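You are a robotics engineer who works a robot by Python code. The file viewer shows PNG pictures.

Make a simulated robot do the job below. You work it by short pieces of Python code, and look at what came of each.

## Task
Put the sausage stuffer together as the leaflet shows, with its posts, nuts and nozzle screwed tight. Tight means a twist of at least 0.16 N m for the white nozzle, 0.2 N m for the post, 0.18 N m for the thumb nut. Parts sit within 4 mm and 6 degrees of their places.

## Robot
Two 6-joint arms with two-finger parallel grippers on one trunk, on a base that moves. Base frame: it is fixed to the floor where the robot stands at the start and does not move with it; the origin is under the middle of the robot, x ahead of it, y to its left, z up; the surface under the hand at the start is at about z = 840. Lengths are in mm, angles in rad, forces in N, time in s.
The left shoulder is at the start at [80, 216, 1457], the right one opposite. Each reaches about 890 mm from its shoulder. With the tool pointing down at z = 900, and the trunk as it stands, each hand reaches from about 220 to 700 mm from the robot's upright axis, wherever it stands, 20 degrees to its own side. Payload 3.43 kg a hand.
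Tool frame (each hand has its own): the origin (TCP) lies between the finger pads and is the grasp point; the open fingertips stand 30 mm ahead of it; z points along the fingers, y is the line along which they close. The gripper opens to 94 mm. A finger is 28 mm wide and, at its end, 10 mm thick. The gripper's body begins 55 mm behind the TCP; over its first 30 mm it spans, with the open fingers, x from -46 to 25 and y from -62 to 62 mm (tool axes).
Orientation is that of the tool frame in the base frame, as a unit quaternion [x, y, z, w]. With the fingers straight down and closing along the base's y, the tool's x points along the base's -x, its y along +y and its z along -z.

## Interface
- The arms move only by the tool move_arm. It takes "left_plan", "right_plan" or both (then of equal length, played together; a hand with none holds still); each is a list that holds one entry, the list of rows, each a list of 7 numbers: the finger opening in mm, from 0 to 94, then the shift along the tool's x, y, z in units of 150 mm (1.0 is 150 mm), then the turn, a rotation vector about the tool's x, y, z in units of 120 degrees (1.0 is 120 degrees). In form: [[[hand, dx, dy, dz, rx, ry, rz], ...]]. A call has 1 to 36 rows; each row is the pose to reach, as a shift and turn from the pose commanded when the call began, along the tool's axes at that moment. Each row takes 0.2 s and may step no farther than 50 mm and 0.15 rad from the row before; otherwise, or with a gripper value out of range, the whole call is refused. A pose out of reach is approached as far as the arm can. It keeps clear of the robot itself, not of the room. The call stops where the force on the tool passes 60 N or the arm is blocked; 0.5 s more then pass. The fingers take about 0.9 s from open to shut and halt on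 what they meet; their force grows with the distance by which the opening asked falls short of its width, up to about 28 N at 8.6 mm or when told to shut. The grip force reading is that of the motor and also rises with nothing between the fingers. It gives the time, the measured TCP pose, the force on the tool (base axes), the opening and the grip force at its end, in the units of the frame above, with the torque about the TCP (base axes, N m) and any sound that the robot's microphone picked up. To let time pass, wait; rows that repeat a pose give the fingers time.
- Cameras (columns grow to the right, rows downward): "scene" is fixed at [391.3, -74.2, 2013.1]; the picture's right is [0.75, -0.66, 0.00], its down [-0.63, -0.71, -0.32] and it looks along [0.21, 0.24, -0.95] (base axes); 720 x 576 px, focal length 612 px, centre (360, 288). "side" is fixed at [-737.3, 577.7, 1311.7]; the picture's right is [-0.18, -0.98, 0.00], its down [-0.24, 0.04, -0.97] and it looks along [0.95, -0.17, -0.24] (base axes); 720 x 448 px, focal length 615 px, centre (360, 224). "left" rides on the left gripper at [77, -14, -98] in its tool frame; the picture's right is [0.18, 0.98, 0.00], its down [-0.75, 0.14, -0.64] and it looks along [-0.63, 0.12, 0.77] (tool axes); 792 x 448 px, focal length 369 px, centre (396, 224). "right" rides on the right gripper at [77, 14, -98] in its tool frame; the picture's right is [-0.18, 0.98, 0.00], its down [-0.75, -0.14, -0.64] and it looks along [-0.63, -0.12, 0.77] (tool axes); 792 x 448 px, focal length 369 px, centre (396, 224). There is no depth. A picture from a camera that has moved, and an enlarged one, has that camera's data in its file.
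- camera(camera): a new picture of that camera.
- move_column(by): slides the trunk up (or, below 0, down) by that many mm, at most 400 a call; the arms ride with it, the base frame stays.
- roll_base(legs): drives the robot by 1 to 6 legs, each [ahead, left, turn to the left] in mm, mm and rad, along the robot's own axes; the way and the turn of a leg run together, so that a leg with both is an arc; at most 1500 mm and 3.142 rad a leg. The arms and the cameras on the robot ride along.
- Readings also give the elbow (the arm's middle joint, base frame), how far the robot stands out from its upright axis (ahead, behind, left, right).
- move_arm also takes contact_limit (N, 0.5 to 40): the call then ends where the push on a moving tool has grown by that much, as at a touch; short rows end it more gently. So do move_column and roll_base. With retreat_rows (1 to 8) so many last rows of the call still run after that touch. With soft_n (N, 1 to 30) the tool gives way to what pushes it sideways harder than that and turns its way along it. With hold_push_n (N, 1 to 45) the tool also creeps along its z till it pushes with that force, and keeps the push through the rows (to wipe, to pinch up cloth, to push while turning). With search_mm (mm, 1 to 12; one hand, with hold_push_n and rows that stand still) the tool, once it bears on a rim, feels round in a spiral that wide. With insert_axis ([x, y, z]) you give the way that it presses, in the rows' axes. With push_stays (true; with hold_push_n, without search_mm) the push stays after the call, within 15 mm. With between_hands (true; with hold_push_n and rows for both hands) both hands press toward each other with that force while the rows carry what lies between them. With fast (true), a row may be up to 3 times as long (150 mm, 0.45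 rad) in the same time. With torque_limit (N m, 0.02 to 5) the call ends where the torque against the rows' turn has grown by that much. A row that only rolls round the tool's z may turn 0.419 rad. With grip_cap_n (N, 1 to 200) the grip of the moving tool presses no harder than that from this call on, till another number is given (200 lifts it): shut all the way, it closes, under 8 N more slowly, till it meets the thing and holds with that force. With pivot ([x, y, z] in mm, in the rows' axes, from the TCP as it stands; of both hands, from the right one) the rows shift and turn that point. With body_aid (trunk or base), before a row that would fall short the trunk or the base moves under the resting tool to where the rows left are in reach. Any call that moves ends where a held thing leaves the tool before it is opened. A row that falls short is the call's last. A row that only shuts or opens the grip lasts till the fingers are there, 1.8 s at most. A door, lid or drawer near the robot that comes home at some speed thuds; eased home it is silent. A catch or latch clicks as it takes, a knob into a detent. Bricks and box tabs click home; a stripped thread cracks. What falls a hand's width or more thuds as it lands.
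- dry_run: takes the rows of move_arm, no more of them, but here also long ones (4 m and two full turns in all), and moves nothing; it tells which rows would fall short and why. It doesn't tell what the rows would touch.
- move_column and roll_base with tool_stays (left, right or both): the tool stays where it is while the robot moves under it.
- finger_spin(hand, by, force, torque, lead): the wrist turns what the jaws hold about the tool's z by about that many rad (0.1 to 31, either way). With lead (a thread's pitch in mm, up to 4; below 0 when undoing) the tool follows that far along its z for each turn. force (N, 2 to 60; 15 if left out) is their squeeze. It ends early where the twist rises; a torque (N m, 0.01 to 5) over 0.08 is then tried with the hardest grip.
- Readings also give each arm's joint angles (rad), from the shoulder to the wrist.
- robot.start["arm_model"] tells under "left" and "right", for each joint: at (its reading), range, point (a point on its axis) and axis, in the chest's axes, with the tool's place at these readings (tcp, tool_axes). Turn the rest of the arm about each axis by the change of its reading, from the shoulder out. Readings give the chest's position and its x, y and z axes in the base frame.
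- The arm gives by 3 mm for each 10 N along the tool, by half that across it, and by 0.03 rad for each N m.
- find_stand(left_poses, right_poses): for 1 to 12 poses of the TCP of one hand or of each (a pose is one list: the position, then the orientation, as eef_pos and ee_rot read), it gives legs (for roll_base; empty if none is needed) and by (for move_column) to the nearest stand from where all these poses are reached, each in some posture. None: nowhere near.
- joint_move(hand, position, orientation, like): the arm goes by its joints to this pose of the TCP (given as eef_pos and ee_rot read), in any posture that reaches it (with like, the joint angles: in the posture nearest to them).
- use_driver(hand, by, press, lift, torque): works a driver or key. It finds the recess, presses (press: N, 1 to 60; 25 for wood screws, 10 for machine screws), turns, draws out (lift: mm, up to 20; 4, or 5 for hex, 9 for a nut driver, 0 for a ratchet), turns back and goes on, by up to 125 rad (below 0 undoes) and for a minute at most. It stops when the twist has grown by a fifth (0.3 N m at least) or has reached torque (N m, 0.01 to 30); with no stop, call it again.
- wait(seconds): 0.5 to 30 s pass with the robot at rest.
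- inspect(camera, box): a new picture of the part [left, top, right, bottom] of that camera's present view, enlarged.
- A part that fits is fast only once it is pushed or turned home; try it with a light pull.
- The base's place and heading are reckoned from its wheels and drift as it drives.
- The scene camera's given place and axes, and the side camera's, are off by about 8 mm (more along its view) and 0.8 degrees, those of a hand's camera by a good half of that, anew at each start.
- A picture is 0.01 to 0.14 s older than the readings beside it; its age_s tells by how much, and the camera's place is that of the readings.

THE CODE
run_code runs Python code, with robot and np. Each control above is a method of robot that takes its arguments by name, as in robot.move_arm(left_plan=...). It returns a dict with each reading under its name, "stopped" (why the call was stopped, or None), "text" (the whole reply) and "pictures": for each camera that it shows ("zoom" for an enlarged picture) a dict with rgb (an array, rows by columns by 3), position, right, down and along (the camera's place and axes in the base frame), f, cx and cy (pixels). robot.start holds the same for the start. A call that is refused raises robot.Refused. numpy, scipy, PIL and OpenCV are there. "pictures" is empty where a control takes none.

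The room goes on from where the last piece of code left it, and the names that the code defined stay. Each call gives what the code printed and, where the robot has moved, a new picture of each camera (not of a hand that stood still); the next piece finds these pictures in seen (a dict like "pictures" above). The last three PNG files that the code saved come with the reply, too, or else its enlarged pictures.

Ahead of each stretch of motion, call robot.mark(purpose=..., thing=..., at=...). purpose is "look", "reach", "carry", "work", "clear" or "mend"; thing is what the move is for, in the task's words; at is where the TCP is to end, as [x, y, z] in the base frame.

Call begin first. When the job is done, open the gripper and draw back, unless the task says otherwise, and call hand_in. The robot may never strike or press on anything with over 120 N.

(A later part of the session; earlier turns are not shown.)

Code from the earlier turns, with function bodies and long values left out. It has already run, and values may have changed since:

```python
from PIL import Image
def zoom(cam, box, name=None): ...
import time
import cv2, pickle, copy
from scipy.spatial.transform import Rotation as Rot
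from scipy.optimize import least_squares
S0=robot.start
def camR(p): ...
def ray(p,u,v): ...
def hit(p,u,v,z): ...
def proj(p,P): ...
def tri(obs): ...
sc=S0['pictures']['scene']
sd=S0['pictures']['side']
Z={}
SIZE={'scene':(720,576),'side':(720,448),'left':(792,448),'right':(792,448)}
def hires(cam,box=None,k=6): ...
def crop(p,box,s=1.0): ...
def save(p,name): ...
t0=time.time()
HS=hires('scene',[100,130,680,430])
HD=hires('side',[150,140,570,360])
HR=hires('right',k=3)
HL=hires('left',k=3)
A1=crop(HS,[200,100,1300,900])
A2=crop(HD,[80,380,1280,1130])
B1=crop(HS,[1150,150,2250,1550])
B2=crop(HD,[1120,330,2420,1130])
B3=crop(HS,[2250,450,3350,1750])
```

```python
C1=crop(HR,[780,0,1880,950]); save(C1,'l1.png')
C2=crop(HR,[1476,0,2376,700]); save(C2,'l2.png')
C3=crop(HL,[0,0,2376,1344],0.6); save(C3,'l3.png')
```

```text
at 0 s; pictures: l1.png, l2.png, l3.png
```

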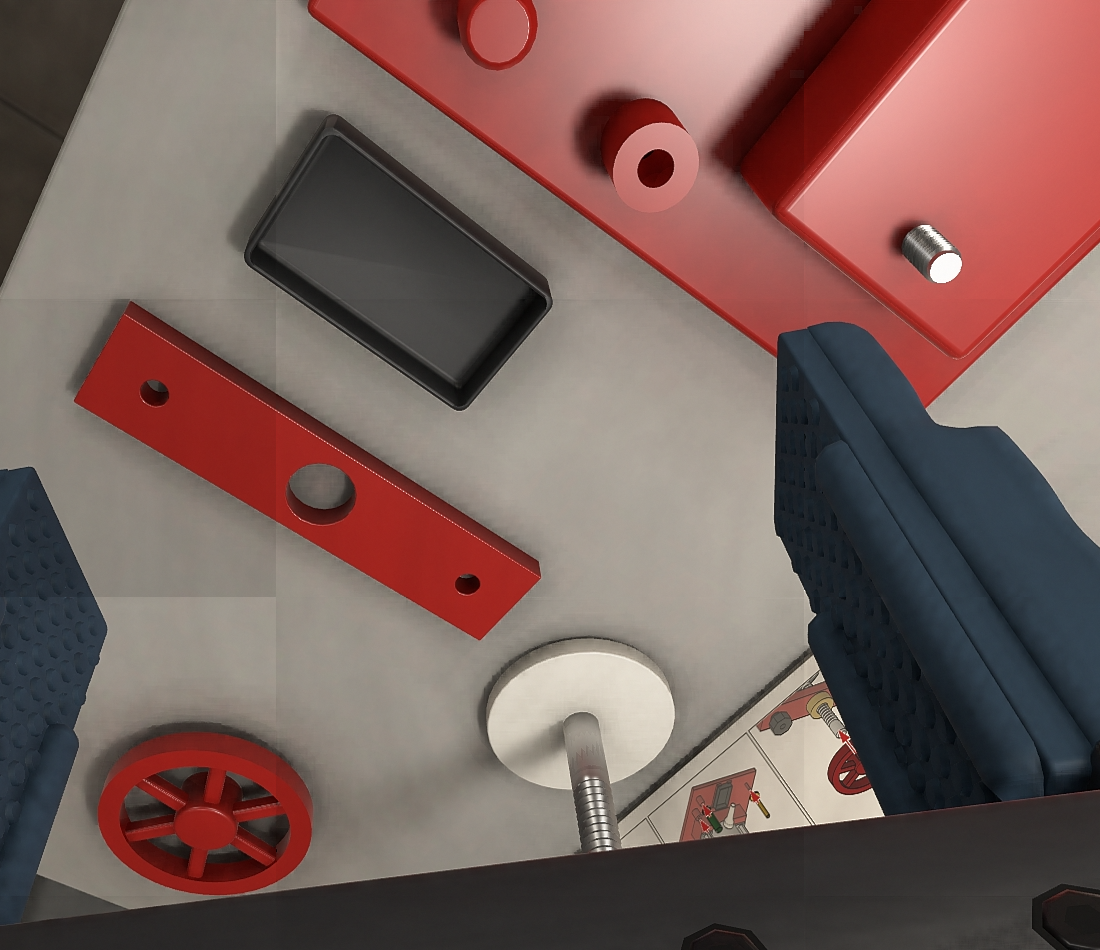

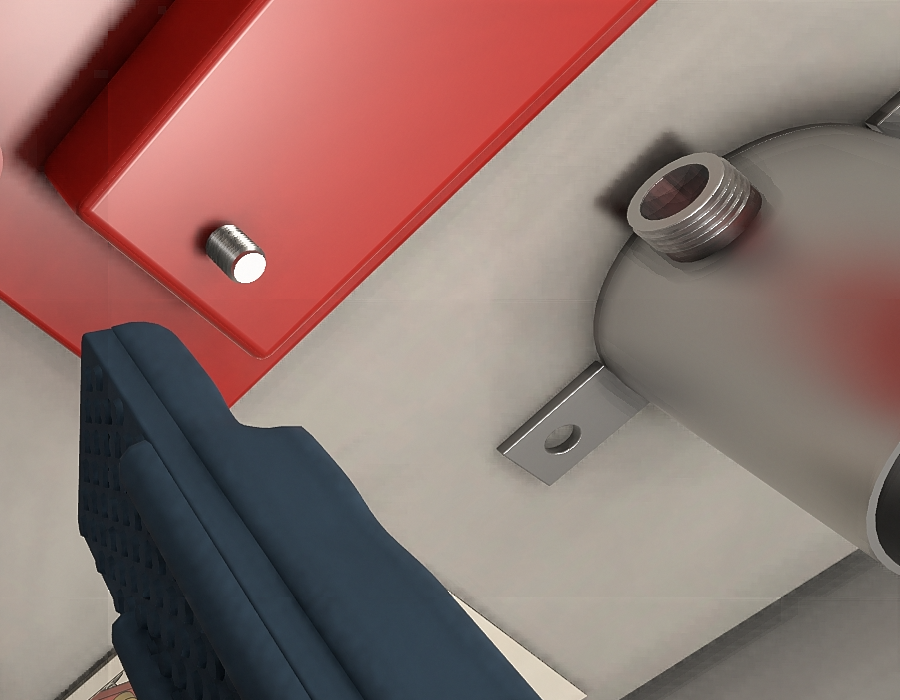

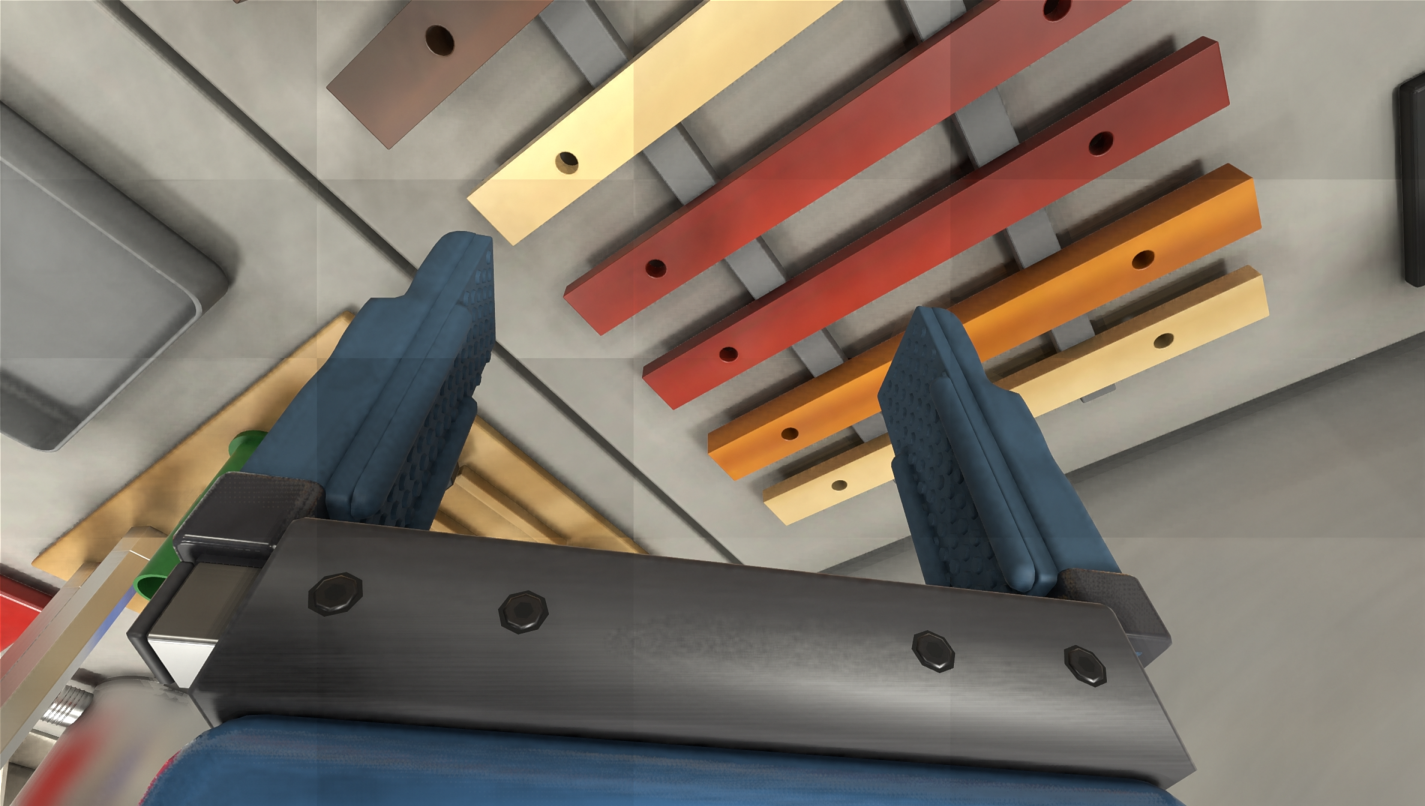

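```python
OBS=[]  # (camdata, name, u, v, sigma_px)
def meta(p): return {k:v for k,v in p.items() if k!='rgb'}
def add(p,d,s=1.5):
    m=meta(p)
    for n,uv in d.items(): OBS.append((m,n,uv[0],uv[1],uv[2] if len(uv)>2 else s))
for p in (A1,A2,B1,B2,B3,C1,C2,C3,HS,HD,HR,HL): p['stand']=0
add(A1,dict(brass=(205,177),w1=(226,71),w2=(527,459),lid=(497,161),white=(858,159),blue=(829,428),yel=(280,364),grn=(291,547),nut1=(156,483),nut2=(555,567),tamp=(76,514,3),wpeg=(522,633,2),bdBL=(171,26,3),bdFR=(962,760,3),post1h=(612,459,3)))
add(A2,dict(brass=(253,517),w1=(130,556),w2=(690,528),lid=(449,416),white=(668,318),blue=(852,405),yel=(576,354),grn=(746,373),nut1=(497,601),nut2=(824,492),tamp=(611,366,3),wpeg=(865,508,2),bdBL=(41,572,3),bdFR=(1172,461,3),post1h=(960,72,3)))
add(B1,dict(studL=(242,768),studR=(685,791),ypeg=(142,1178,2),outlet0=(437,488),earR=(631,342)))
add(B2,dict(studL=(348,286),studR=(519,210),ypeg=(605,456,2),outlet0=(162,348),bar1=(742,272),barc=(882,295),bar2=(1028,321),wheel=(942,176,3),noz=(1183,76),pist=(608,230,2),sock=(694,304),gpeg=(818,331)))
add(B3,dict(bar1=(149,632),barc=(145,838),bar2=(140,1051),wheel=(702,727,2),noz=(854,1038),pist=(245,395,3)))
add(C1,dict(studR=(945,267),bar1=(467,584),barc=(321,494),bar2=(154,393),wheel=(206,830,2),pist=(581,720,3),sock=(655,168),gpeg=(497,30,2)))
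add(C2,dict(outlet0=(675,193),earR=(562,439)))
CAMS=['scene','side','left','right']
CAL={c:np.zeros(6) for c in CAMS}; DRIFT={0:np.zeros(3)}; PT={}
PRI={'scene':(0.009,6),'side':(0.009,6),'left':(0.005,3),'right':(0.005,3)}
def fix(p,CAL_=None,DR=None):
    CAL_=CAL if CAL_ is None else CAL_; DR=DRIFT if DR is None else DR
    c=CAL_[p['cam']]; R=p['_R'] if '_R' in p else camR(p); pos=np.array(p['position'])+R@c[3:]; R=R@Rot.from_rotvec(c[:3]).as_matrix()
    if p['cam'] in('left','right') and p.get('stand',0)!=REF:
        d=DR[p.get('stand',0)]; Q=Rot.from_rotvec([0,0,d[2]]).as_matrix(); C0=np.array([650,200,0.]); pos=Q@(pos-C0)+C0+[d[0],d[1],0]; R=Q@R
    q=dict(p); q.pop('_R',None); q.update(position=pos,right=R[:,0],down=R[:,1],along=R[:,2],fixed=True); return q
REF=0
EXTRA=[]  # functions of points dict -> residual list
def BA(verbose=True):
    names=sorted({o[1] for o in OBS if sum(1 for k in OBS if k[1]==o[1])>=2})
    obs=[o for o in OBS if o[1] in names]
    for n in names:
        if n not in PT: PT[n]=tri([(fix(o[0]),o[2],o[3]) for o in obs if o[1]==n])[0]
    st=[s for s in DRIFT if s!=REF]
    pics={}
    for o in obs: pics.setdefault(id(o[0]),[o[0],[]])[1].append(o)
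    G=[(dict(m,_R=camR(m)),np.array([names.index(o[1]) for o in l]),np.array([[o[2],o[3]] for o in l]),np.array([o[4] for o in l]),l) for m,l in pics.values()]
    x0=np.r_[np.concatenate([CAL[c] for c in CAMS]),np.concatenate([DRIFT[s] for s in st]) if st else [],np.concatenate([PT[n] for n in names])]
    def un(x):
        cal={c:x[6*i:6*i+6] for i,c in enumerate(CAMS)}; dr={s:x[24+3*i:27+3*i] for i,s in enumerate(st)}; dr[REF]=np.zeros(3)
        return cal,dr,x[24+3*len(st):].reshape(-1,3)
    def res(x):
        cal,dr,X=un(x); r=[]
        for m,ix,uv,sg,l in G:
            q=fix(m,cal,dr); R=np.array([q['right'],q['down'],q['along']]).T; Y=(X[ix]-q['position'])@R
            r.append(((np.c_[q['cx']+q['f']*Y[:,0]/Y[:,2],q['cy']+q['f']*Y[:,1]/Y[:,2]]-uv)/sg[:,None]).ravel())
        for c in CAMS: r+= [cal[c][:3]/PRI[c][0],cal[c][3:]/PRI[c][1]]
        for s in st: r.append(dr[s]/[20,20,0.03])
        D=dict(zip(names,X))
        for e in EXTRA: r.append(np.atleast_1d(e(D)))
        return np.concatenate(r)
    sc_=np.r_[np.tile([1e-3]*3+[1]*3,4),np.tile([1,1,1e-3],len(st)),np.ones(3*len(names))]
    s=least_squares(res,x0,x_scale=sc_,loss='soft_l1',f_scale=2.0)
    cal,dr,X=un(s.x); CAL.update({k:v.copy() for k,v in cal.items()}); DRIFT.update({k:v.copy() for k,v in dr.items()}); PT.update({n:x.copy() for n,x in zip(names,X)})
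    cov=np.linalg.inv(s.jac.T@s.jac); sdv=np.sqrt(np.diag(cov)); cs,ds,Xs=un(sdv)
    global PSD; PSD=dict(zip(names,Xs))
    if verbose:
        r=res(s.x); k=0; bad=[]
        for m,ix,uv,sg,l in G:
            for o in l:
                if np.hypot(r[k],r[k+1])>2.5: bad.append((m['cam'],o[1],np.round(r[k:k+2]*o[4],1)))
                k+=2
        print('rms',np.sqrt(np.mean(r[:k]**2)),'bad',bad)
        for c in CAMS: print(c,np.degrees(cal[c][:3]),cal[c][3:],'+-',np.degrees(cs[c][:3]),cs[c][3:])
        for s_ in st: print('drift',s_,dr[s_][:2],np.degrees(dr[s_][2]))
    return names
EXTRA.append(lambda D:[(D['studL'][2]-D['studR'][2])/0.3,(D['w1'][2]-D['w2'][2])/0.3,(D['nut1'][2]-D['nut2'][2])/0.3,(D['bar1'][2]-D['bar2'][2])/0.3,(D['bdBL'][2]-D['bdFR'][2])/0.7])
for n in BA(): print(n,PT[n],PSD[n])
print(np.linalg.norm(PT['studL']-PT['studR']),np.linalg.norm(PT['bar1']-PT['bar2']))
```

```text
rms 0.32010743804400865 bad []
scene [ 0.23 -0.26 -0.05] [ 2.39  0.86 -2.35] +- [0.22 0.2  0.19] [4.05 4.13 3.97]
side [-0.09  0.05  0.34] [3.52 2.82 0.99] +- [0.17 0.19 0.15] [4.74 4.6  5.32]
left [ 0. -0. -0.] [-0.  0.  0.] +- [0.29 0.29 0.29] [3. 3. 3.]
right [ 0.12 -0.22  0.1 ] [ 1.52 -0.14 -0.44] +- [0.23 0.22 0.19] [2.79 2.69 2.82]
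bar1 [825.01   4.66 852.37] [3.92 3.4  3.75]
bar2 [723.63 -91.08 852.35] [3.58 3.4  3.75]
barc [774.16 -43.22 852.68] [3.75 3.39 3.8 ]
bdBL [532.12 746.85 846.36] [4.07 4.22 3.73]
bdFR [568.75 336.92 846.37] [3.49 3.27 3.7 ]
blue [608.47 454.7  863.83] [3.55 3.42 3.6 ]
brass [502.9  671.35 871.78] [3.74 3.87 3.63]
earR [818.13 299.   847.78] [4.03 3.56 4.46]
gpeg [629.47  42.2  882.67] [3.26 3.08 3.52]
grn [440.02 504.25 932.79] [3.31 3.35 3.33]
lid [582.66 605.16 877.79] [3.71 3.74 3.63]
noz [ 865.19 -227.5   925.57] [4.16 3.8  3.84]
nut1 [422.09 589.55 865.85] [3.53 3.61 3.51]
nut2 [505.94 474.62 865.88] [3.43 3.37 3.51]
outlet0 [725.53 296.87 863.13] [3.6  3.35 3.65]
pist [908.27  42.4  852.56] [4.36 3.56 4.05]
post1h [ 525.39  420.87 1012.23] [3.27 3.25 3.3 ]
sock [671.18  80.93 884.6 ] [3.34 3.1  3.54]
studL [599.33 246.75 921.64] [3.22 3.08 3.38]
studR [698.94 149.14 921.62] [3.36 3.1  3.39]
tamp [394.97 548.83 951.85] [3.44 3.5  3.4 ]
w1 [535.93 716.8  848.81] [3.9  4.05 3.66]
w2 [524.97 521.6  848.86] [3.54 3.5  3.64]
wheel [ 931.74 -136.26  864.91] [4.45 3.79 4.12]
white [676.79 520.27 882.04] [3.74 3.62 3.65]
wpeg [482.86 462.22 867.21] [3.41 3.35 3.53]
yel [475.42 559.45 932.06] [3.42 3.5  3.38]
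ypeg [494.75 175.25 881.95] [3.12 3.   3.45]
139.4545118074561 139.4427946096855
at 0 s; pictures: none, as the robot has not moved
```

```python
from scipy.ndimage import map_coordinates
EXTRA.append(lambda D:[(np.linalg.norm(D['studL']-D['studR'])-140)/0.2,(np.linalg.norm(D['bar1']-D['bar2'])-140)/0.2])
BA(False)
def setT():
    global O,U,V,TR,TH
    O=(PT['studL']+PT['studR'])/2; O[2]=0
    U=PT['studR']-PT['studL']; U[2]=0; U/=np.linalg.norm(U); V=np.array([-U[1],U[0],0]); TR=np.array([U,V,[0,0,1]]).T; TH=np.arctan2(V[1],V[0])
setT()
def toT(P): return (np.asarray(P,float)-O)@TR
def toW(p): return O+np.asarray(p,float)@TR.T
def basis(n):
    n=np.asarray(n,float); n=n/np.linalg.norm(n); a=np.cross(n,V if abs(n@V)<0.9 else [0,0,1.]); a/=np.linalg.norm(a); a=-a if abs(n@V)<0.9 else a; return a,np.cross(n,a)
def circ(c,r,n=(0,0,1),ang=None):
    ang=np.linspace(0,2*np.pi,120,endpoint=False) if ang is None else ang
    a,b=basis(n); return np.asarray(c)+r*(np.outer(np.cos(ang),a)+np.outer(np.sin(ang),b))
def gimg(p):
    if '_g' not in p: p['_g']=cv2.GaussianBlur(p['rgb'].astype(np.float32),(0,0),1.0)
    return p['_g']
def edges(p,uv,nrm,w,thr=2.0):
    g=gimg(p); t=np.arange(-w-1,w+1.01,0.5)
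    xy=uv[:,None,:]+t[None,:,None]*nrm[:,None,:]-0.5
    pr=np.stack([map_coordinates(g[...,k],[xy[...,1],xy[...,0]],order=1,mode='nearest') for k in range(3)],-1)
    gr=np.linalg.norm(pr[:,2:]-pr[:,:-2],axis=-1); tt=t[1:-1]
    i=np.argmax((gr*np.exp(-0.5*(tt/(1.2*w))**2))[:,1:-1],1)+1; k=np.arange(len(i))
    a,b,c=gr[k,i-1],gr[k,i],gr[k,i+1]; d=np.clip(0.5*(a-c)/np.minimum(a-2*b+c,-1e-6),-1,1)
    H,W=g.shape[:2]
    ok=(b>thr)&(uv[:,0]>w)&(uv[:,0]<W-w)&(uv[:,1]>w)&(uv[:,1]<H-w)
    return uv+(tt[i]+0.5*d)[:,None]*nrm,ok,b
def fitmodel(pics,model,x0,sig,ws=(8,5,3,2),thr=2.0,masks=None):
    # model(x)-> (points Nx3, tangents Nx3); sig: prior sigma for each parameter
    x=np.array(x0,float); x0=x.copy(); sig=np.array(sig,float)
    for w in ws:
        data=[]
        for j,p in enumerate(pics):
            P,Tn=model(x); uv=proj(p,P); t=proj(p,P+0.05*Tn)-uv; t/=np.linalg.norm(t,axis=1)[:,None]+1e-12; n=np.c_[-t[:,1],t[:,0]]
            e,ok,b=edges(p,uv,n,w,thr)
            if masks is not None and masks[j] is not None: ok&=masks[j](P,uv)
            data.append((p,e,n,ok))
        def res(y):
            P,_=model(y)
            return np.concatenate([np.sum((proj(p,P)-e)*n,1)[ok] for p,e,n,ok in data]+[(y-x0)/sig])
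        s=least_squares(res,x,loss='cauchy',f_scale=max(0.7,w/4),x_scale=np.minimum(sig,1)); x=s.x
    r=s.fun[:-len(x)]
    return x,dict(n=len(r),inl=round(float(np.mean(np.abs(r)<1)),2),med=round(float(np.median(np.abs(r))),2))
ANG=np.linspace(0,2*np.pi,120,endpoint=False)
def cmodel(c,r,n=(0,0,1),ang=ANG):
    return circ(c,r,n,ang),circ([0,0,0],1,n,ang+np.pi/2)
def fitcirc(pics,c,r,n=(0,0,1),sig=(5,5,5,5),ws=(8,5,3,2),ang=ANG,masks=None,thr=2.0):
    return fitmodel(pics,lambda x:cmodel(x[:3],x[3],n,ang),list(c)+[r],sig,ws,thr,masks)
def draw(p,curves,col=(0,255,0),r=1):
    q=dict(p); q.pop('_g',None); im=p['rgb'].copy()
    for P in curves:
        for uv in np.atleast_2d(proj(p,np.atleast_2d(P))):
            if np.all(np.abs(uv)<2e4): cv2.circle(im,(int(round((uv[0]-0.5)*16)),int(round((uv[1]-0.5)*16))),int(r*16),col,-1,cv2.LINE_AA,4)
    q['rgb']=im; return q
_crop=crop
def crop(p,box,s=1.0):
    q=_crop(p,box,s); q.pop('_g',None); return q
def around(p,P,mm=40,px=500):
    uv=proj(p,P); d=(np.asarray(P)-p['position'])@p['along']; h=mm*p['f']/d
    return crop(p,[uv[0]-h,uv[1]-h,uv[0]+h,uv[1]+h],px/(2*h))
def meta(p): return {k:v for k,v in p.items() if k not in('rgb','_g')}
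fS,fD,fR=fix(HS),fix(HD),fix(HR)
for n in sorted(PT): print(n,toT(PT[n]))
print(np.degrees(TH))
up=np.array([0,0,1.])
cylc=hit(fix(B1),435,191,965)
G={}
for n,c,r,pics in [('cylrim',cylc,41,[fS,fD]),('blue',PT['blue'],38,[fS,fD]),('bluehole',PT['blue'],8,[fS,fD]),('whub',PT['white'],14,[fS,fD]),('whole',PT['white'],8,[fS,fD]),('wdisc',PT['white']-up*20,37,[fS,fD]),
  ('brass',PT['brass'],17,[fS,fD]),('brasshole',PT['brass'],8,[fS,fD]),('w1',PT['w1'],8,[fS,fD]),('w1h',PT['w1'],4.5,[fS,fD]),('w2',PT['w2'],8,[fS,fD]),('yel',PT['yel'],6,[fS,fD]),('grn',PT['grn'],12,[fS,fD]),
  ('pist',PT['pist'],38,[fS,fD,fR]),('wheel',PT['wheel']-up*2,48,[fS,fD,fR]),('noz',PT['noz'],8,[fS,fD]),('bar1',PT['bar1'],4.6,[fS,fD,fR]),('barc',PT['barc'],12.5,[fS,fD,fR]),('bar2',PT['bar2'],4.6,[fS,fD,fR]),('sock',PT['sock'],12,[fD,fR]),('sockh',PT['sock'],5,[fD,fR]),('studR',PT['studR'],4,[fS,fD,fR]),('studL',PT['studL'],4,[fS,fD]),('earR',PT['earR'],6,[fS,fR]),('nut1h',PT['nut1'],4,[fS,fD])]:
    x,i=fitcirc(pics,c,r); G[n]=x; print(n,toT(x[:3]),'D=%.2f'%(2*x[3]),i)
cv=[circ(x[:3],x[3])[::3] for x in G.values()]
save(crop(draw(fS,cv),[200,100,1900,900],0.8),'l1.png'); save(crop(draw(fD,cv),[80,380,2420,1130],0.65),'l2.png')
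```

```text
bar1 [261.77 -14.94 850.9 ]
bar2 [ 256.24 -154.81  850.89]
barc [258.88 -85.02 851.24]
bdBL [-468.71  311.06  845.06]
bdFR [-155.01   43.15  845.06]
blue [-209.17  155.38  862.56]
brass [-436.7   236.48  870.57]
earR [ 50.26 191.01 846.42]
gpeg [  95.22 -125.34  881.36]
grn [-364.61   72.68  931.72]
lid [-333.17  245.02  876.58]
noz [ 453.46 -153.17  924.25]
nut1 [-437.23  121.22  864.61]
nut2 [-296.58   97.72  864.63]
outlet0 [-14.59 124.49 861.81]
pist [294.95  70.45 851.11]
post1h [-245.05   72.82 1011.35]
sock [ 97.94 -68.33 883.29]
studL [-69.99   0.   920.47]
studR [ 69.99   0.   920.44]
tamp [-428.14   72.99  950.83]
w1 [-444.9   292.2   847.52]
w2 [-315.89  144.72  847.57]
wheel [437.16 -41.09 863.47]
white [-206.21  250.26  880.82]
wpeg [-304.41   72.65  865.96]
yel [-377.96  137.04  930.99]
ypeg [ -94.67 -124.56  880.69]
45.609444287839814
cylrim [-19.25 186.79 959.39] D=86.56 {'n': 202, 'inl': 0.8, 'med': 0.21}
blue [-209.44  154.96  862.4 ] D=84.79 {'n': 187, 'inl': 0.93, 'med': 0.12}
bluehole [-209.41  155.07  862.38] D=17.72 {'n': 223, 'inl': 0.9, 'med': 0.11}
whub [-205.86  249.5   881.71] D=31.24 {'n': 226, 'inl': 0.46, 'med': 1.04}
whole [-205.99  250.26  880.37] D=18.33 {'n': 240, 'inl': 0.55, 'med': 0.94}
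wdisc [-204.07  247.41  865.  ] D=78.74 {'n': 153, 'inl': 0.5, 'med': 1.0}
brass [-436.43  236.55  870.17] D=35.82 {'n': 225, 'inl': 0.96, 'med': 0.12}
brasshole [-436.44  236.57  870.2 ] D=17.39 {'n': 231, 'inl': 0.95, 'med': 0.12}
w1 [-445.11  292.17  846.36] D=16.57 {'n': 240, 'inl': 0.7, 'med': 0.5}
w1h [-445.53  292.84  845.97] D=8.71 {'n': 240, 'inl': 0.79, 'med': 0.38}
w2 [-315.96  144.62  847.88] D=15.98 {'n': 240, 'inl': 0.82, 'med': 0.2}
yel [-377.83  136.89  931.33] D=9.36 {'n': 240, 'inl': 0.99, 'med': 0.12}
grn [-365.53   73.02  931.64] D=23.80 {'n': 240, 'inl': 0.74, 'med': 0.4}
pist [295.74  70.75 850.53] D=82.36 {'n': 340, 'inl': 0.69, 'med': 0.52}
wheel [437.97 -41.05 861.02] D=99.72 {'n': 360, 'inl': 0.87, 'med': 0.29}
noz [ 453.75 -153.52  924.4 ] D=14.76 {'n': 240, 'inl': 0.8, 'med': 0.39}
bar1 [261.65 -15.15 850.77] D=9.96 {'n': 360, 'inl': 0.81, 'med': 0.35}
barc [258.91 -84.88 850.85] D=26.39 {'n': 360, 'inl': 0.95, 'med': 0.35}
bar2 [ 256.05 -154.79  850.9 ] D=9.98 {'n': 360, 'inl': 1.0, 'med': 0.27}
sock [ 98.05 -68.02 882.85] D=23.98 {'n': 240, 'inl': 0.94, 'med': 0.16}
sockh [ 98.07 -68.   882.84] D=10.24 {'n': 240, 'inl': 0.97, 'med': 0.15}
studR [ 70.06  -0.01 920.71] D=7.94 {'n': 360, 'inl': 0.88, 'med': 0.45}
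studL [-69.81  -0.2  920.63] D=7.94 {'n': 240, 'inl': 0.96, 'med': 0.11}
earR [ 50.29 190.09 847.47] D=12.02 {'n': 240, 'inl': 1.0, 'med': 0.21}
nut1h [-437.14  120.99  864.56] D=8.82 {'n': 240, 'inl': 0.97, 'med': 0.23}
at 0 s; pictures: l1.png, l2.png
```

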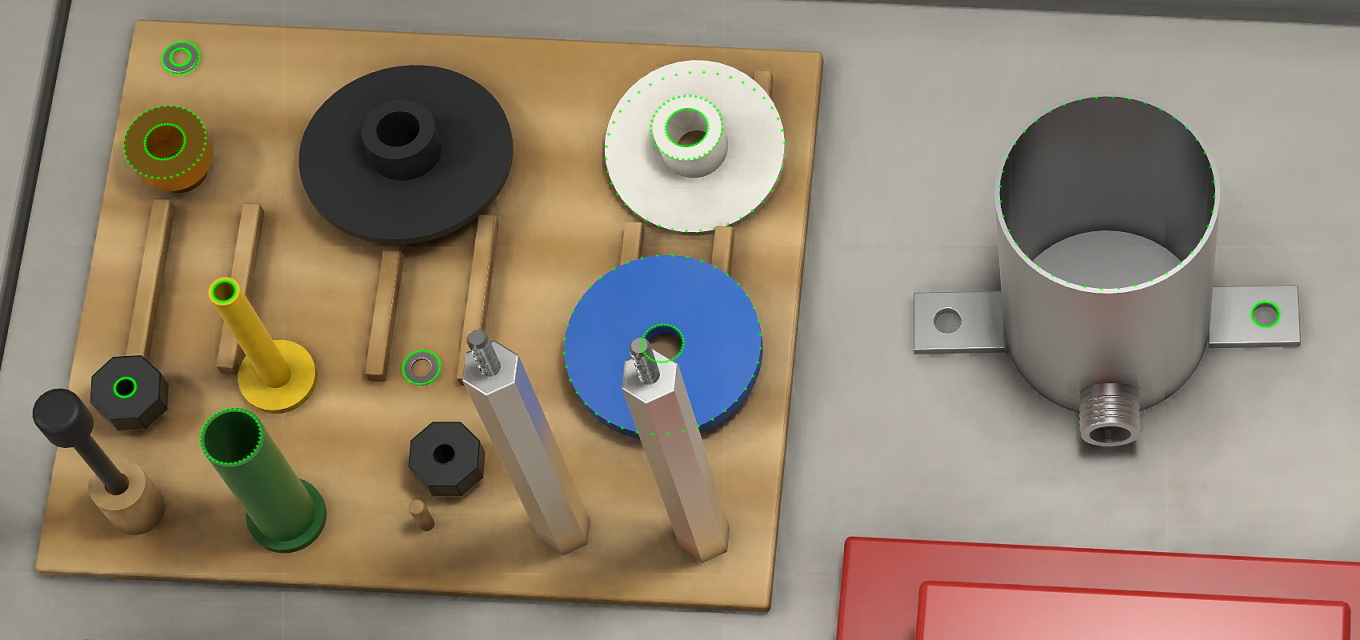

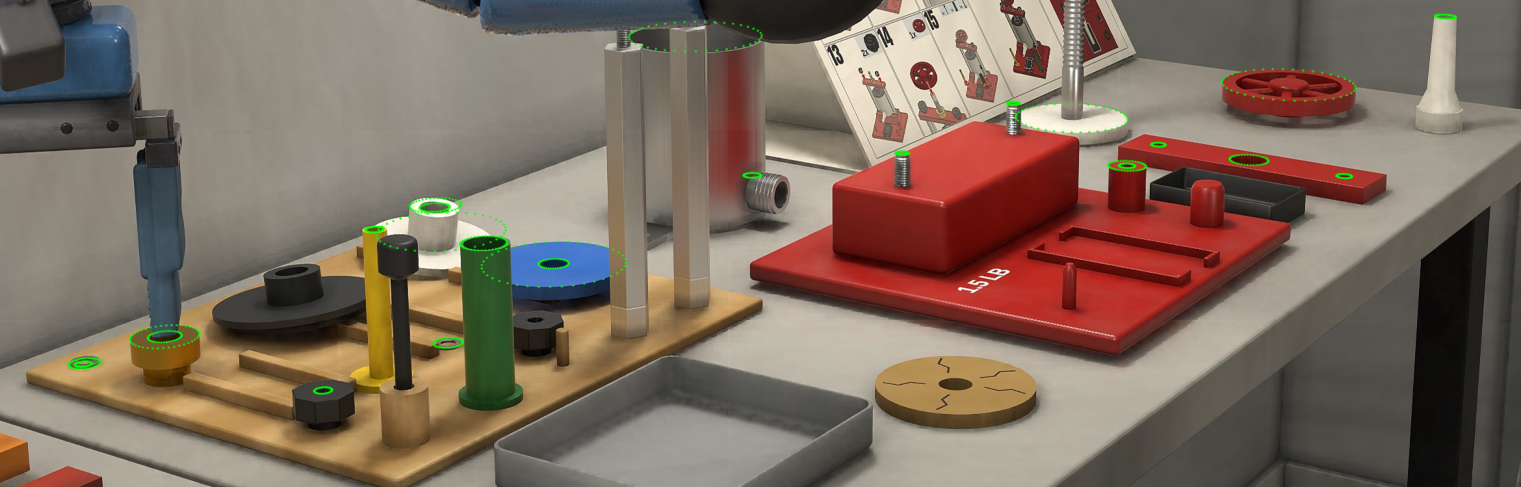

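```python
def tile(ps,n=3):
    ims=[p['rgb'] if isinstance(p,dict) else p for p in ps]
    h=max(i.shape[0] for i in ims); w=max(i.shape[1] for i in ims)
    rows=(len(ims)+n-1)//n; out=np.zeros((rows*h,min(n,len(ims))*w,3),np.uint8)
    for k,i in enumerate(ims): out[(k//n)*h:(k//n)*h+i.shape[0],(k%n)*w:(k%n)*w+i.shape[1]]=i
    return out
def gam(p,g=0.6):
    q=dict(p); q.pop('_g',None); q['rgb']=(255*(p['rgb']/255.)**g).astype(np.uint8); return q
rodtop=toW([295.3,70.6,1085])
D1=around(fD,rodtop,40); D2=around(fS,rodtop,40); D3=around(fD,toW([453.5,-153.3,882]),55); D4=gam(around(fD,PT['lid']-up*12,60)); D5=around(fD,PT['white']-up*12,60); D6=gam(around(fD,PT['wheel']-up*10,60))
save(tile([D1,D2,D3,D4,D5,D6]),'l1.png')
z=zoom('scene',[100,400,320,576],'l2.png')
z=zoom('side',[400,40,560,190],'l3.png')
```

```text
at 0 s; pictures: l1.png, l2.png, l3.png
```

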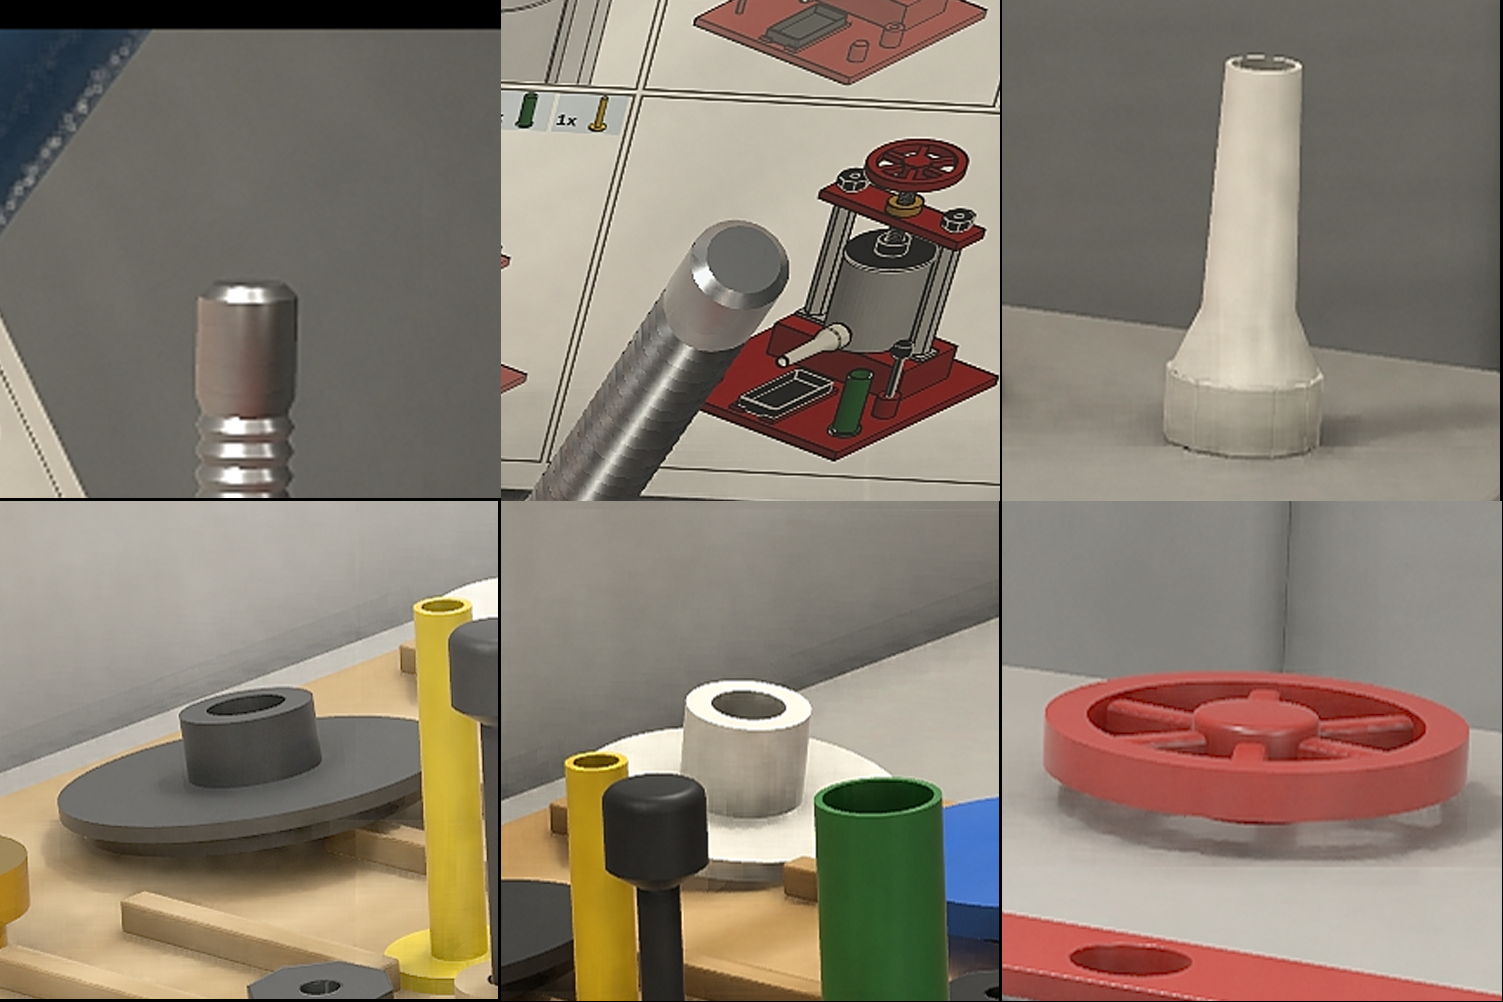

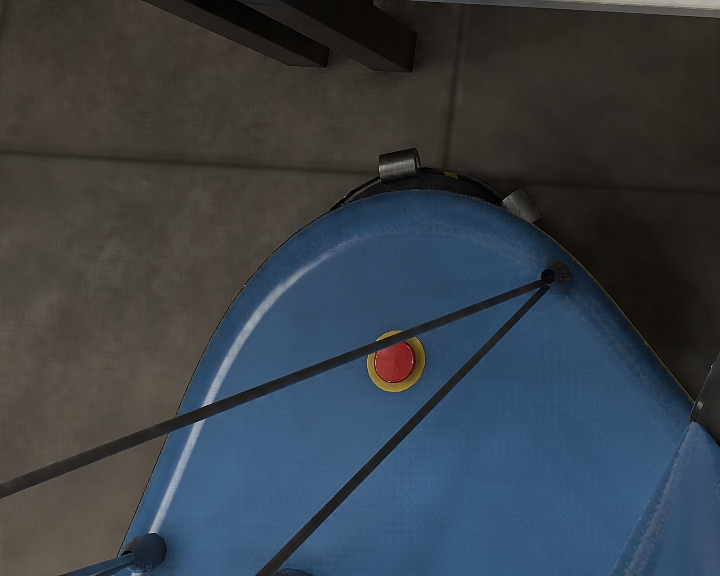

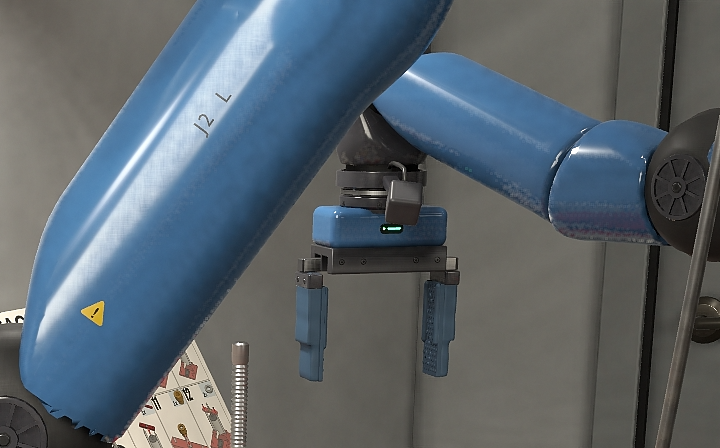

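```python
def hT(p,u,v,z): return toT(hit(p,u,v,z))
def zat(p,u,v,P):
    # height where the ray passes the vertical line through P
    d=ray(p,u,v); o=p['position']; t=((P[:2]-o[:2])@d[:2])/(d[:2]@d[:2]); return (o+t*d)[2]
PT_rod,e=tri([(D1,247,286),(D2,242,258)]); print('rodtop',toT(PT_rod),e, 'D',101*80/500)
fB1,fB2,fB3,fA1,fA2,fC1,fC2=[fix(p) for p in (B1,B2,B3,A1,A2,C1,C2)]
print('stud base z',zat(fB2,348,336,PT['studL']),zat(fB2,519,256,PT['studR']),'plate z',zat(fB2,605,522,PT['ypeg']),zat(fB2,694,370,PT['sock']))
for n,a,b in [('baseFL',(46,1328),(681,573)),('baseBL',(107,622),(114,455)),('blockFL',(186,902),(414,365)),('blockBL',(203,678),(241,334)),('blockFR',(732,926),(619,262)),('frameFL',(344,1321),(780,473)),('frameFR',(528,1331),(836,438)),('frameBL',(361,1021),(541,434)),('frameBR',(541,1030),(608,397))]:
    X,e=tri([(fB1,*a),(fB2,*b)]); print(n,toT(X),np.round(e,1))
for n,a,b in [('trayNR',(245,260),(969,340)),('trayFR',(460,411),(781,306)),('trayFL',(553,301),(729,331)),('trayNL',(328,128),(925,365))]:
    X,e=tri([(fC1,*a),(fB2,*b)]); print(n,toT(X),np.round(e,1))
print('earL',hT(fB1,234,350,843),'earR',hT(fB1,631,342,843),hT(fB1,193,316,843),hT(fB1,193,385,843))
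print('post2 top',hT(fA1,813,474,1011.3),'stud',zat(fA1,800,434,hit(fA1,813,474,1011.3)), 'post1 studtop',zat(fA1,597,424,PT['post1h']),'seam',zat(fA2,968,468,PT['post1h']))
print('anchor',[ (z,hit(sc,267.5,484.4,z)) for z in (200,300)], hit(sc,222,450,100))
def tilted(pics,top,ax0,rs,hs):
    def model(x):
        n=np.array([x[3],x[4],1.]); n/=np.linalg.norm(n); Ps=[];Ts=[]
        k=len(rs)
        for i in range(k):
            P,Tn=cmodel(x[:3]-n*(x[5+k+i] if hs[i] else 0),x[5+i],n); Ps.append(P);Ts.append(Tn)
        return np.vstack(Ps),np.vstack(Ts)
    x,i=fitmodel(pics,model,list(top)+list(ax0[:2])+rs+hs,[3,3,3,.1,.1]+[2]*len(rs)+[3]*len(rs),ws=(14,10,6,4,2),thr=1.0)
    return x,i,model
xl,i,ml=tilted([gam(fS),gam(fD)],PT['lid'],0.14*V,[8.8,15,45],[0,0,15]); print('lid',toT(xl[:3]),np.degrees(np.r_[xl[3:5],0]@TR),xl[5:],i)
xw,i,mw=tilted([fS,fD],PT['white'],-0.12*U,[8.8,15,40],[0,0,20]); print('white',toT(xw[:3]),np.degrees(np.r_[xw[3:5],0]@TR),xw[5:],i)
cv=[ml(xl)[0][::2],mw(xw)[0][::2]]
save(tile([around(draw(f,cv),PT[n]-up*12,60) for n in('lid','white') for f in (fS,fD)],2),'l1.png')
```

```text
rodtop [ 295.91   71.72 1079.17] [np.float64(0.28601282333793093), np.float64(0.2860128233380117)] D 16.16
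stud base z 900.340835663573 900.4305291422218 plate z 855.1768772261013 854.6923350760703
baseFL [-123.62 -169.39  853.35] [0.7 0.7]
baseBL [-124.21   73.05  853.69] [0. 0.]
blockFL [-86.   -38.78 899.17] [0.3 0.3]
blockBL [-86.45  38.   899.04] [0.3 0.3]
blockFR [ 87.65 -37.59 899.46] [0.5 0.5]
frameFL [ -28.55 -163.87  862.84] [0.9 0.9]
frameFR [  29.41 -162.42  860.25] [0.1 0.1]
frameBL [-29.4  -64.2  860.65] [0.1 0.1]
frameBR [ 29.19 -63.78 860.2 ] [0.1 0.1]
trayNR [ 194.96 -150.95  856.79] [0.3 0.3]
trayFR [199.52 -62.59 857.02] [0.2 0.2]
trayFL [150.51 -60.24 857.36] [0.1 0.1]
trayNL [ 146.66 -149.8   857.88] [1.2 1.2]
earL [-89.21 182.01 843.  ] earR [ 50.12 192.63 843.  ] [-104.6   194.41  843.  ] [-102.61  167.75  843.  ]
post2 top [-184.48   71.47 1011.3 ] stud 1039.1450259710555 post1 studtop 1036.0201295504753 seam 863.2849469854166
anchor [(200, array([209.99, 114.51, 200.  ])), (300, array([219.99, 104.1 , 300.  ]))] [158.55 293.42 100.  ]
lid [-333.15  245.18  875.97] [-0.03  7.11  0.  ] [ 9.39 15.94 46.9   0.    0.   16.  ] {'n': 710, 'inl': 0.95, 'med': 0.11}
white [-206.    250.28  880.32] [-0.04 -9.23  0.  ] [ 8.9  14.94 39.92  0.    0.   22.98] {'n': 690, 'inl': 0.94, 'med': 0.1}
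at 0 s; pictures: l1.png
```

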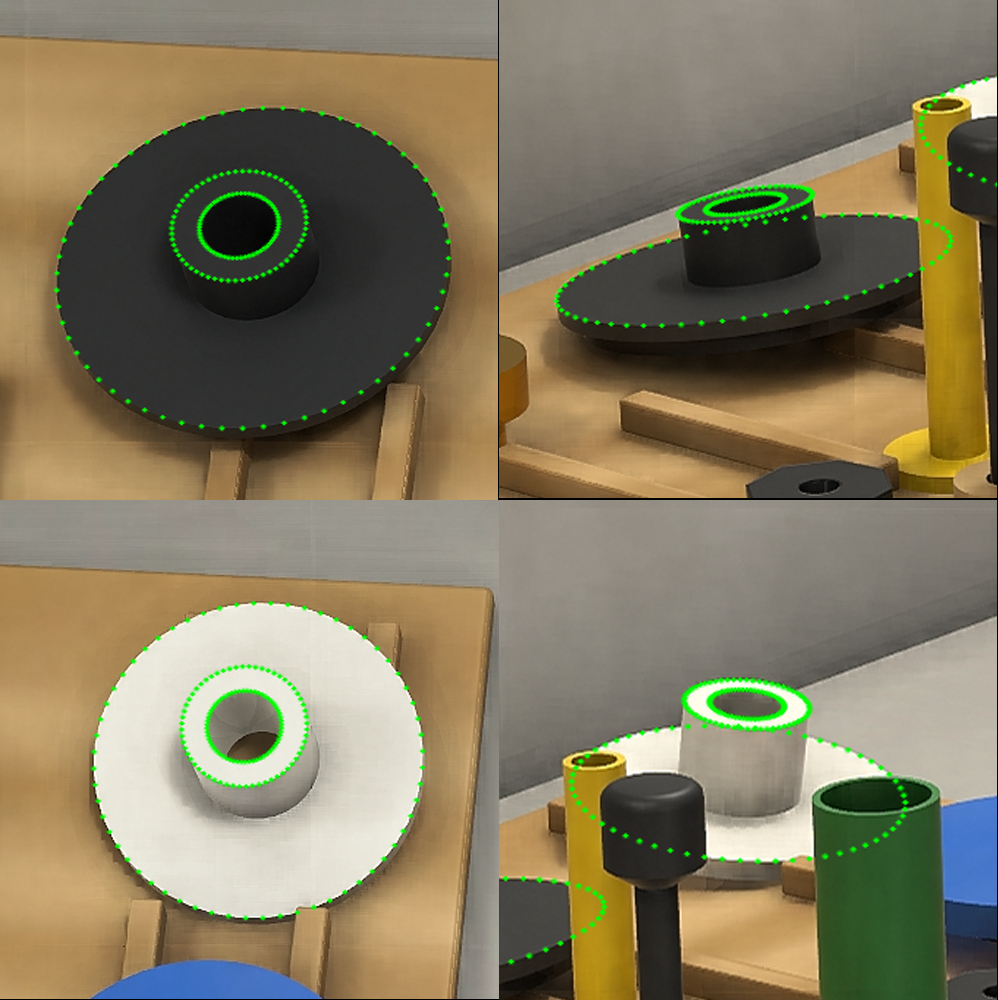

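```python
STAND=0
def shot(cam,box=None):
    p=(robot.camera(camera=cam)['pictures'][cam] if box is None else robot.inspect(camera=cam,box=[float(b) for b in box])['pictures']['zoom'])
    p=dict(p); p['cam']=cam; p['stand']=STAND; return p
E1=shot('side',[110,185,230,300]); E2=shot('side',[445,95,535,175]); E3=shot('scene',[0,140,150,380]); E4=shot('side',[0,300,340,448])
save(tile([E1,E2],2),'l1.png'); save(tile([E3,E4],2),'l2.png')
fsc=fix(dict(sc,cam='scene')); fsd=fix(dict(sd,cam='side'))
for n,uv,z in [('legL1',(200,420),0),('legL2',(226,421),0),('legR',(515,437),0),('wheelFL',(222,447),80),('wheelFL2',(263,461),80),('edge',(103,391),839),('edge',(650,421),839),('leafTL',(443,102),1080),('leafBL',(433,239),839),('leafBR',(630,250),839)]: print(n,hT(fsc,*uv,z))
print('rod',hT(fsd,37,448,860),hT(fsd,37,448,900),zat(fsd,9,263,hit(fsd,37,448,860)))
print(tri([(fsc,443,102),(fsd,343,147)])[0], toT(tri([(fsc,443,102),(fsd,343,147)])[0]))
print('robot',toT([0,0,0]),toT(S0['left_eef_pos']),toT(S0['right_eef_pos']))
```

```text
legL1 [-529.86 -175.36    0.  ]
legL2 [-445.21 -173.88    0.  ]
legR [ 487.89 -172.95    0.  ]
wheelFL [-429.65 -260.74   80.  ]
wheelFL2 [-299.46 -295.02   80.  ]
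edge [-500.28 -215.17  839.  ]
edge [ 543.29 -214.41  839.  ]
leafTL [ 116.61  299.99 1080.  ]
leafBL [127.83 136.59 839.  ]
leafBR [535.39 133.9  839.  ]
rod [-924.91    2.35  860.  ] [-954.52  -60.53  900.  ] 1098.6304405435358
[ 925.94  316.6  1107.54] [ 114.31  277.63 1107.54]
robot [-325.88 -596.35    0.  ] [-644.37   76.36  998.2 ] [ 125.6 -134.5 1116. ]
at 0 s; pictures: l1.png, l2.png
```

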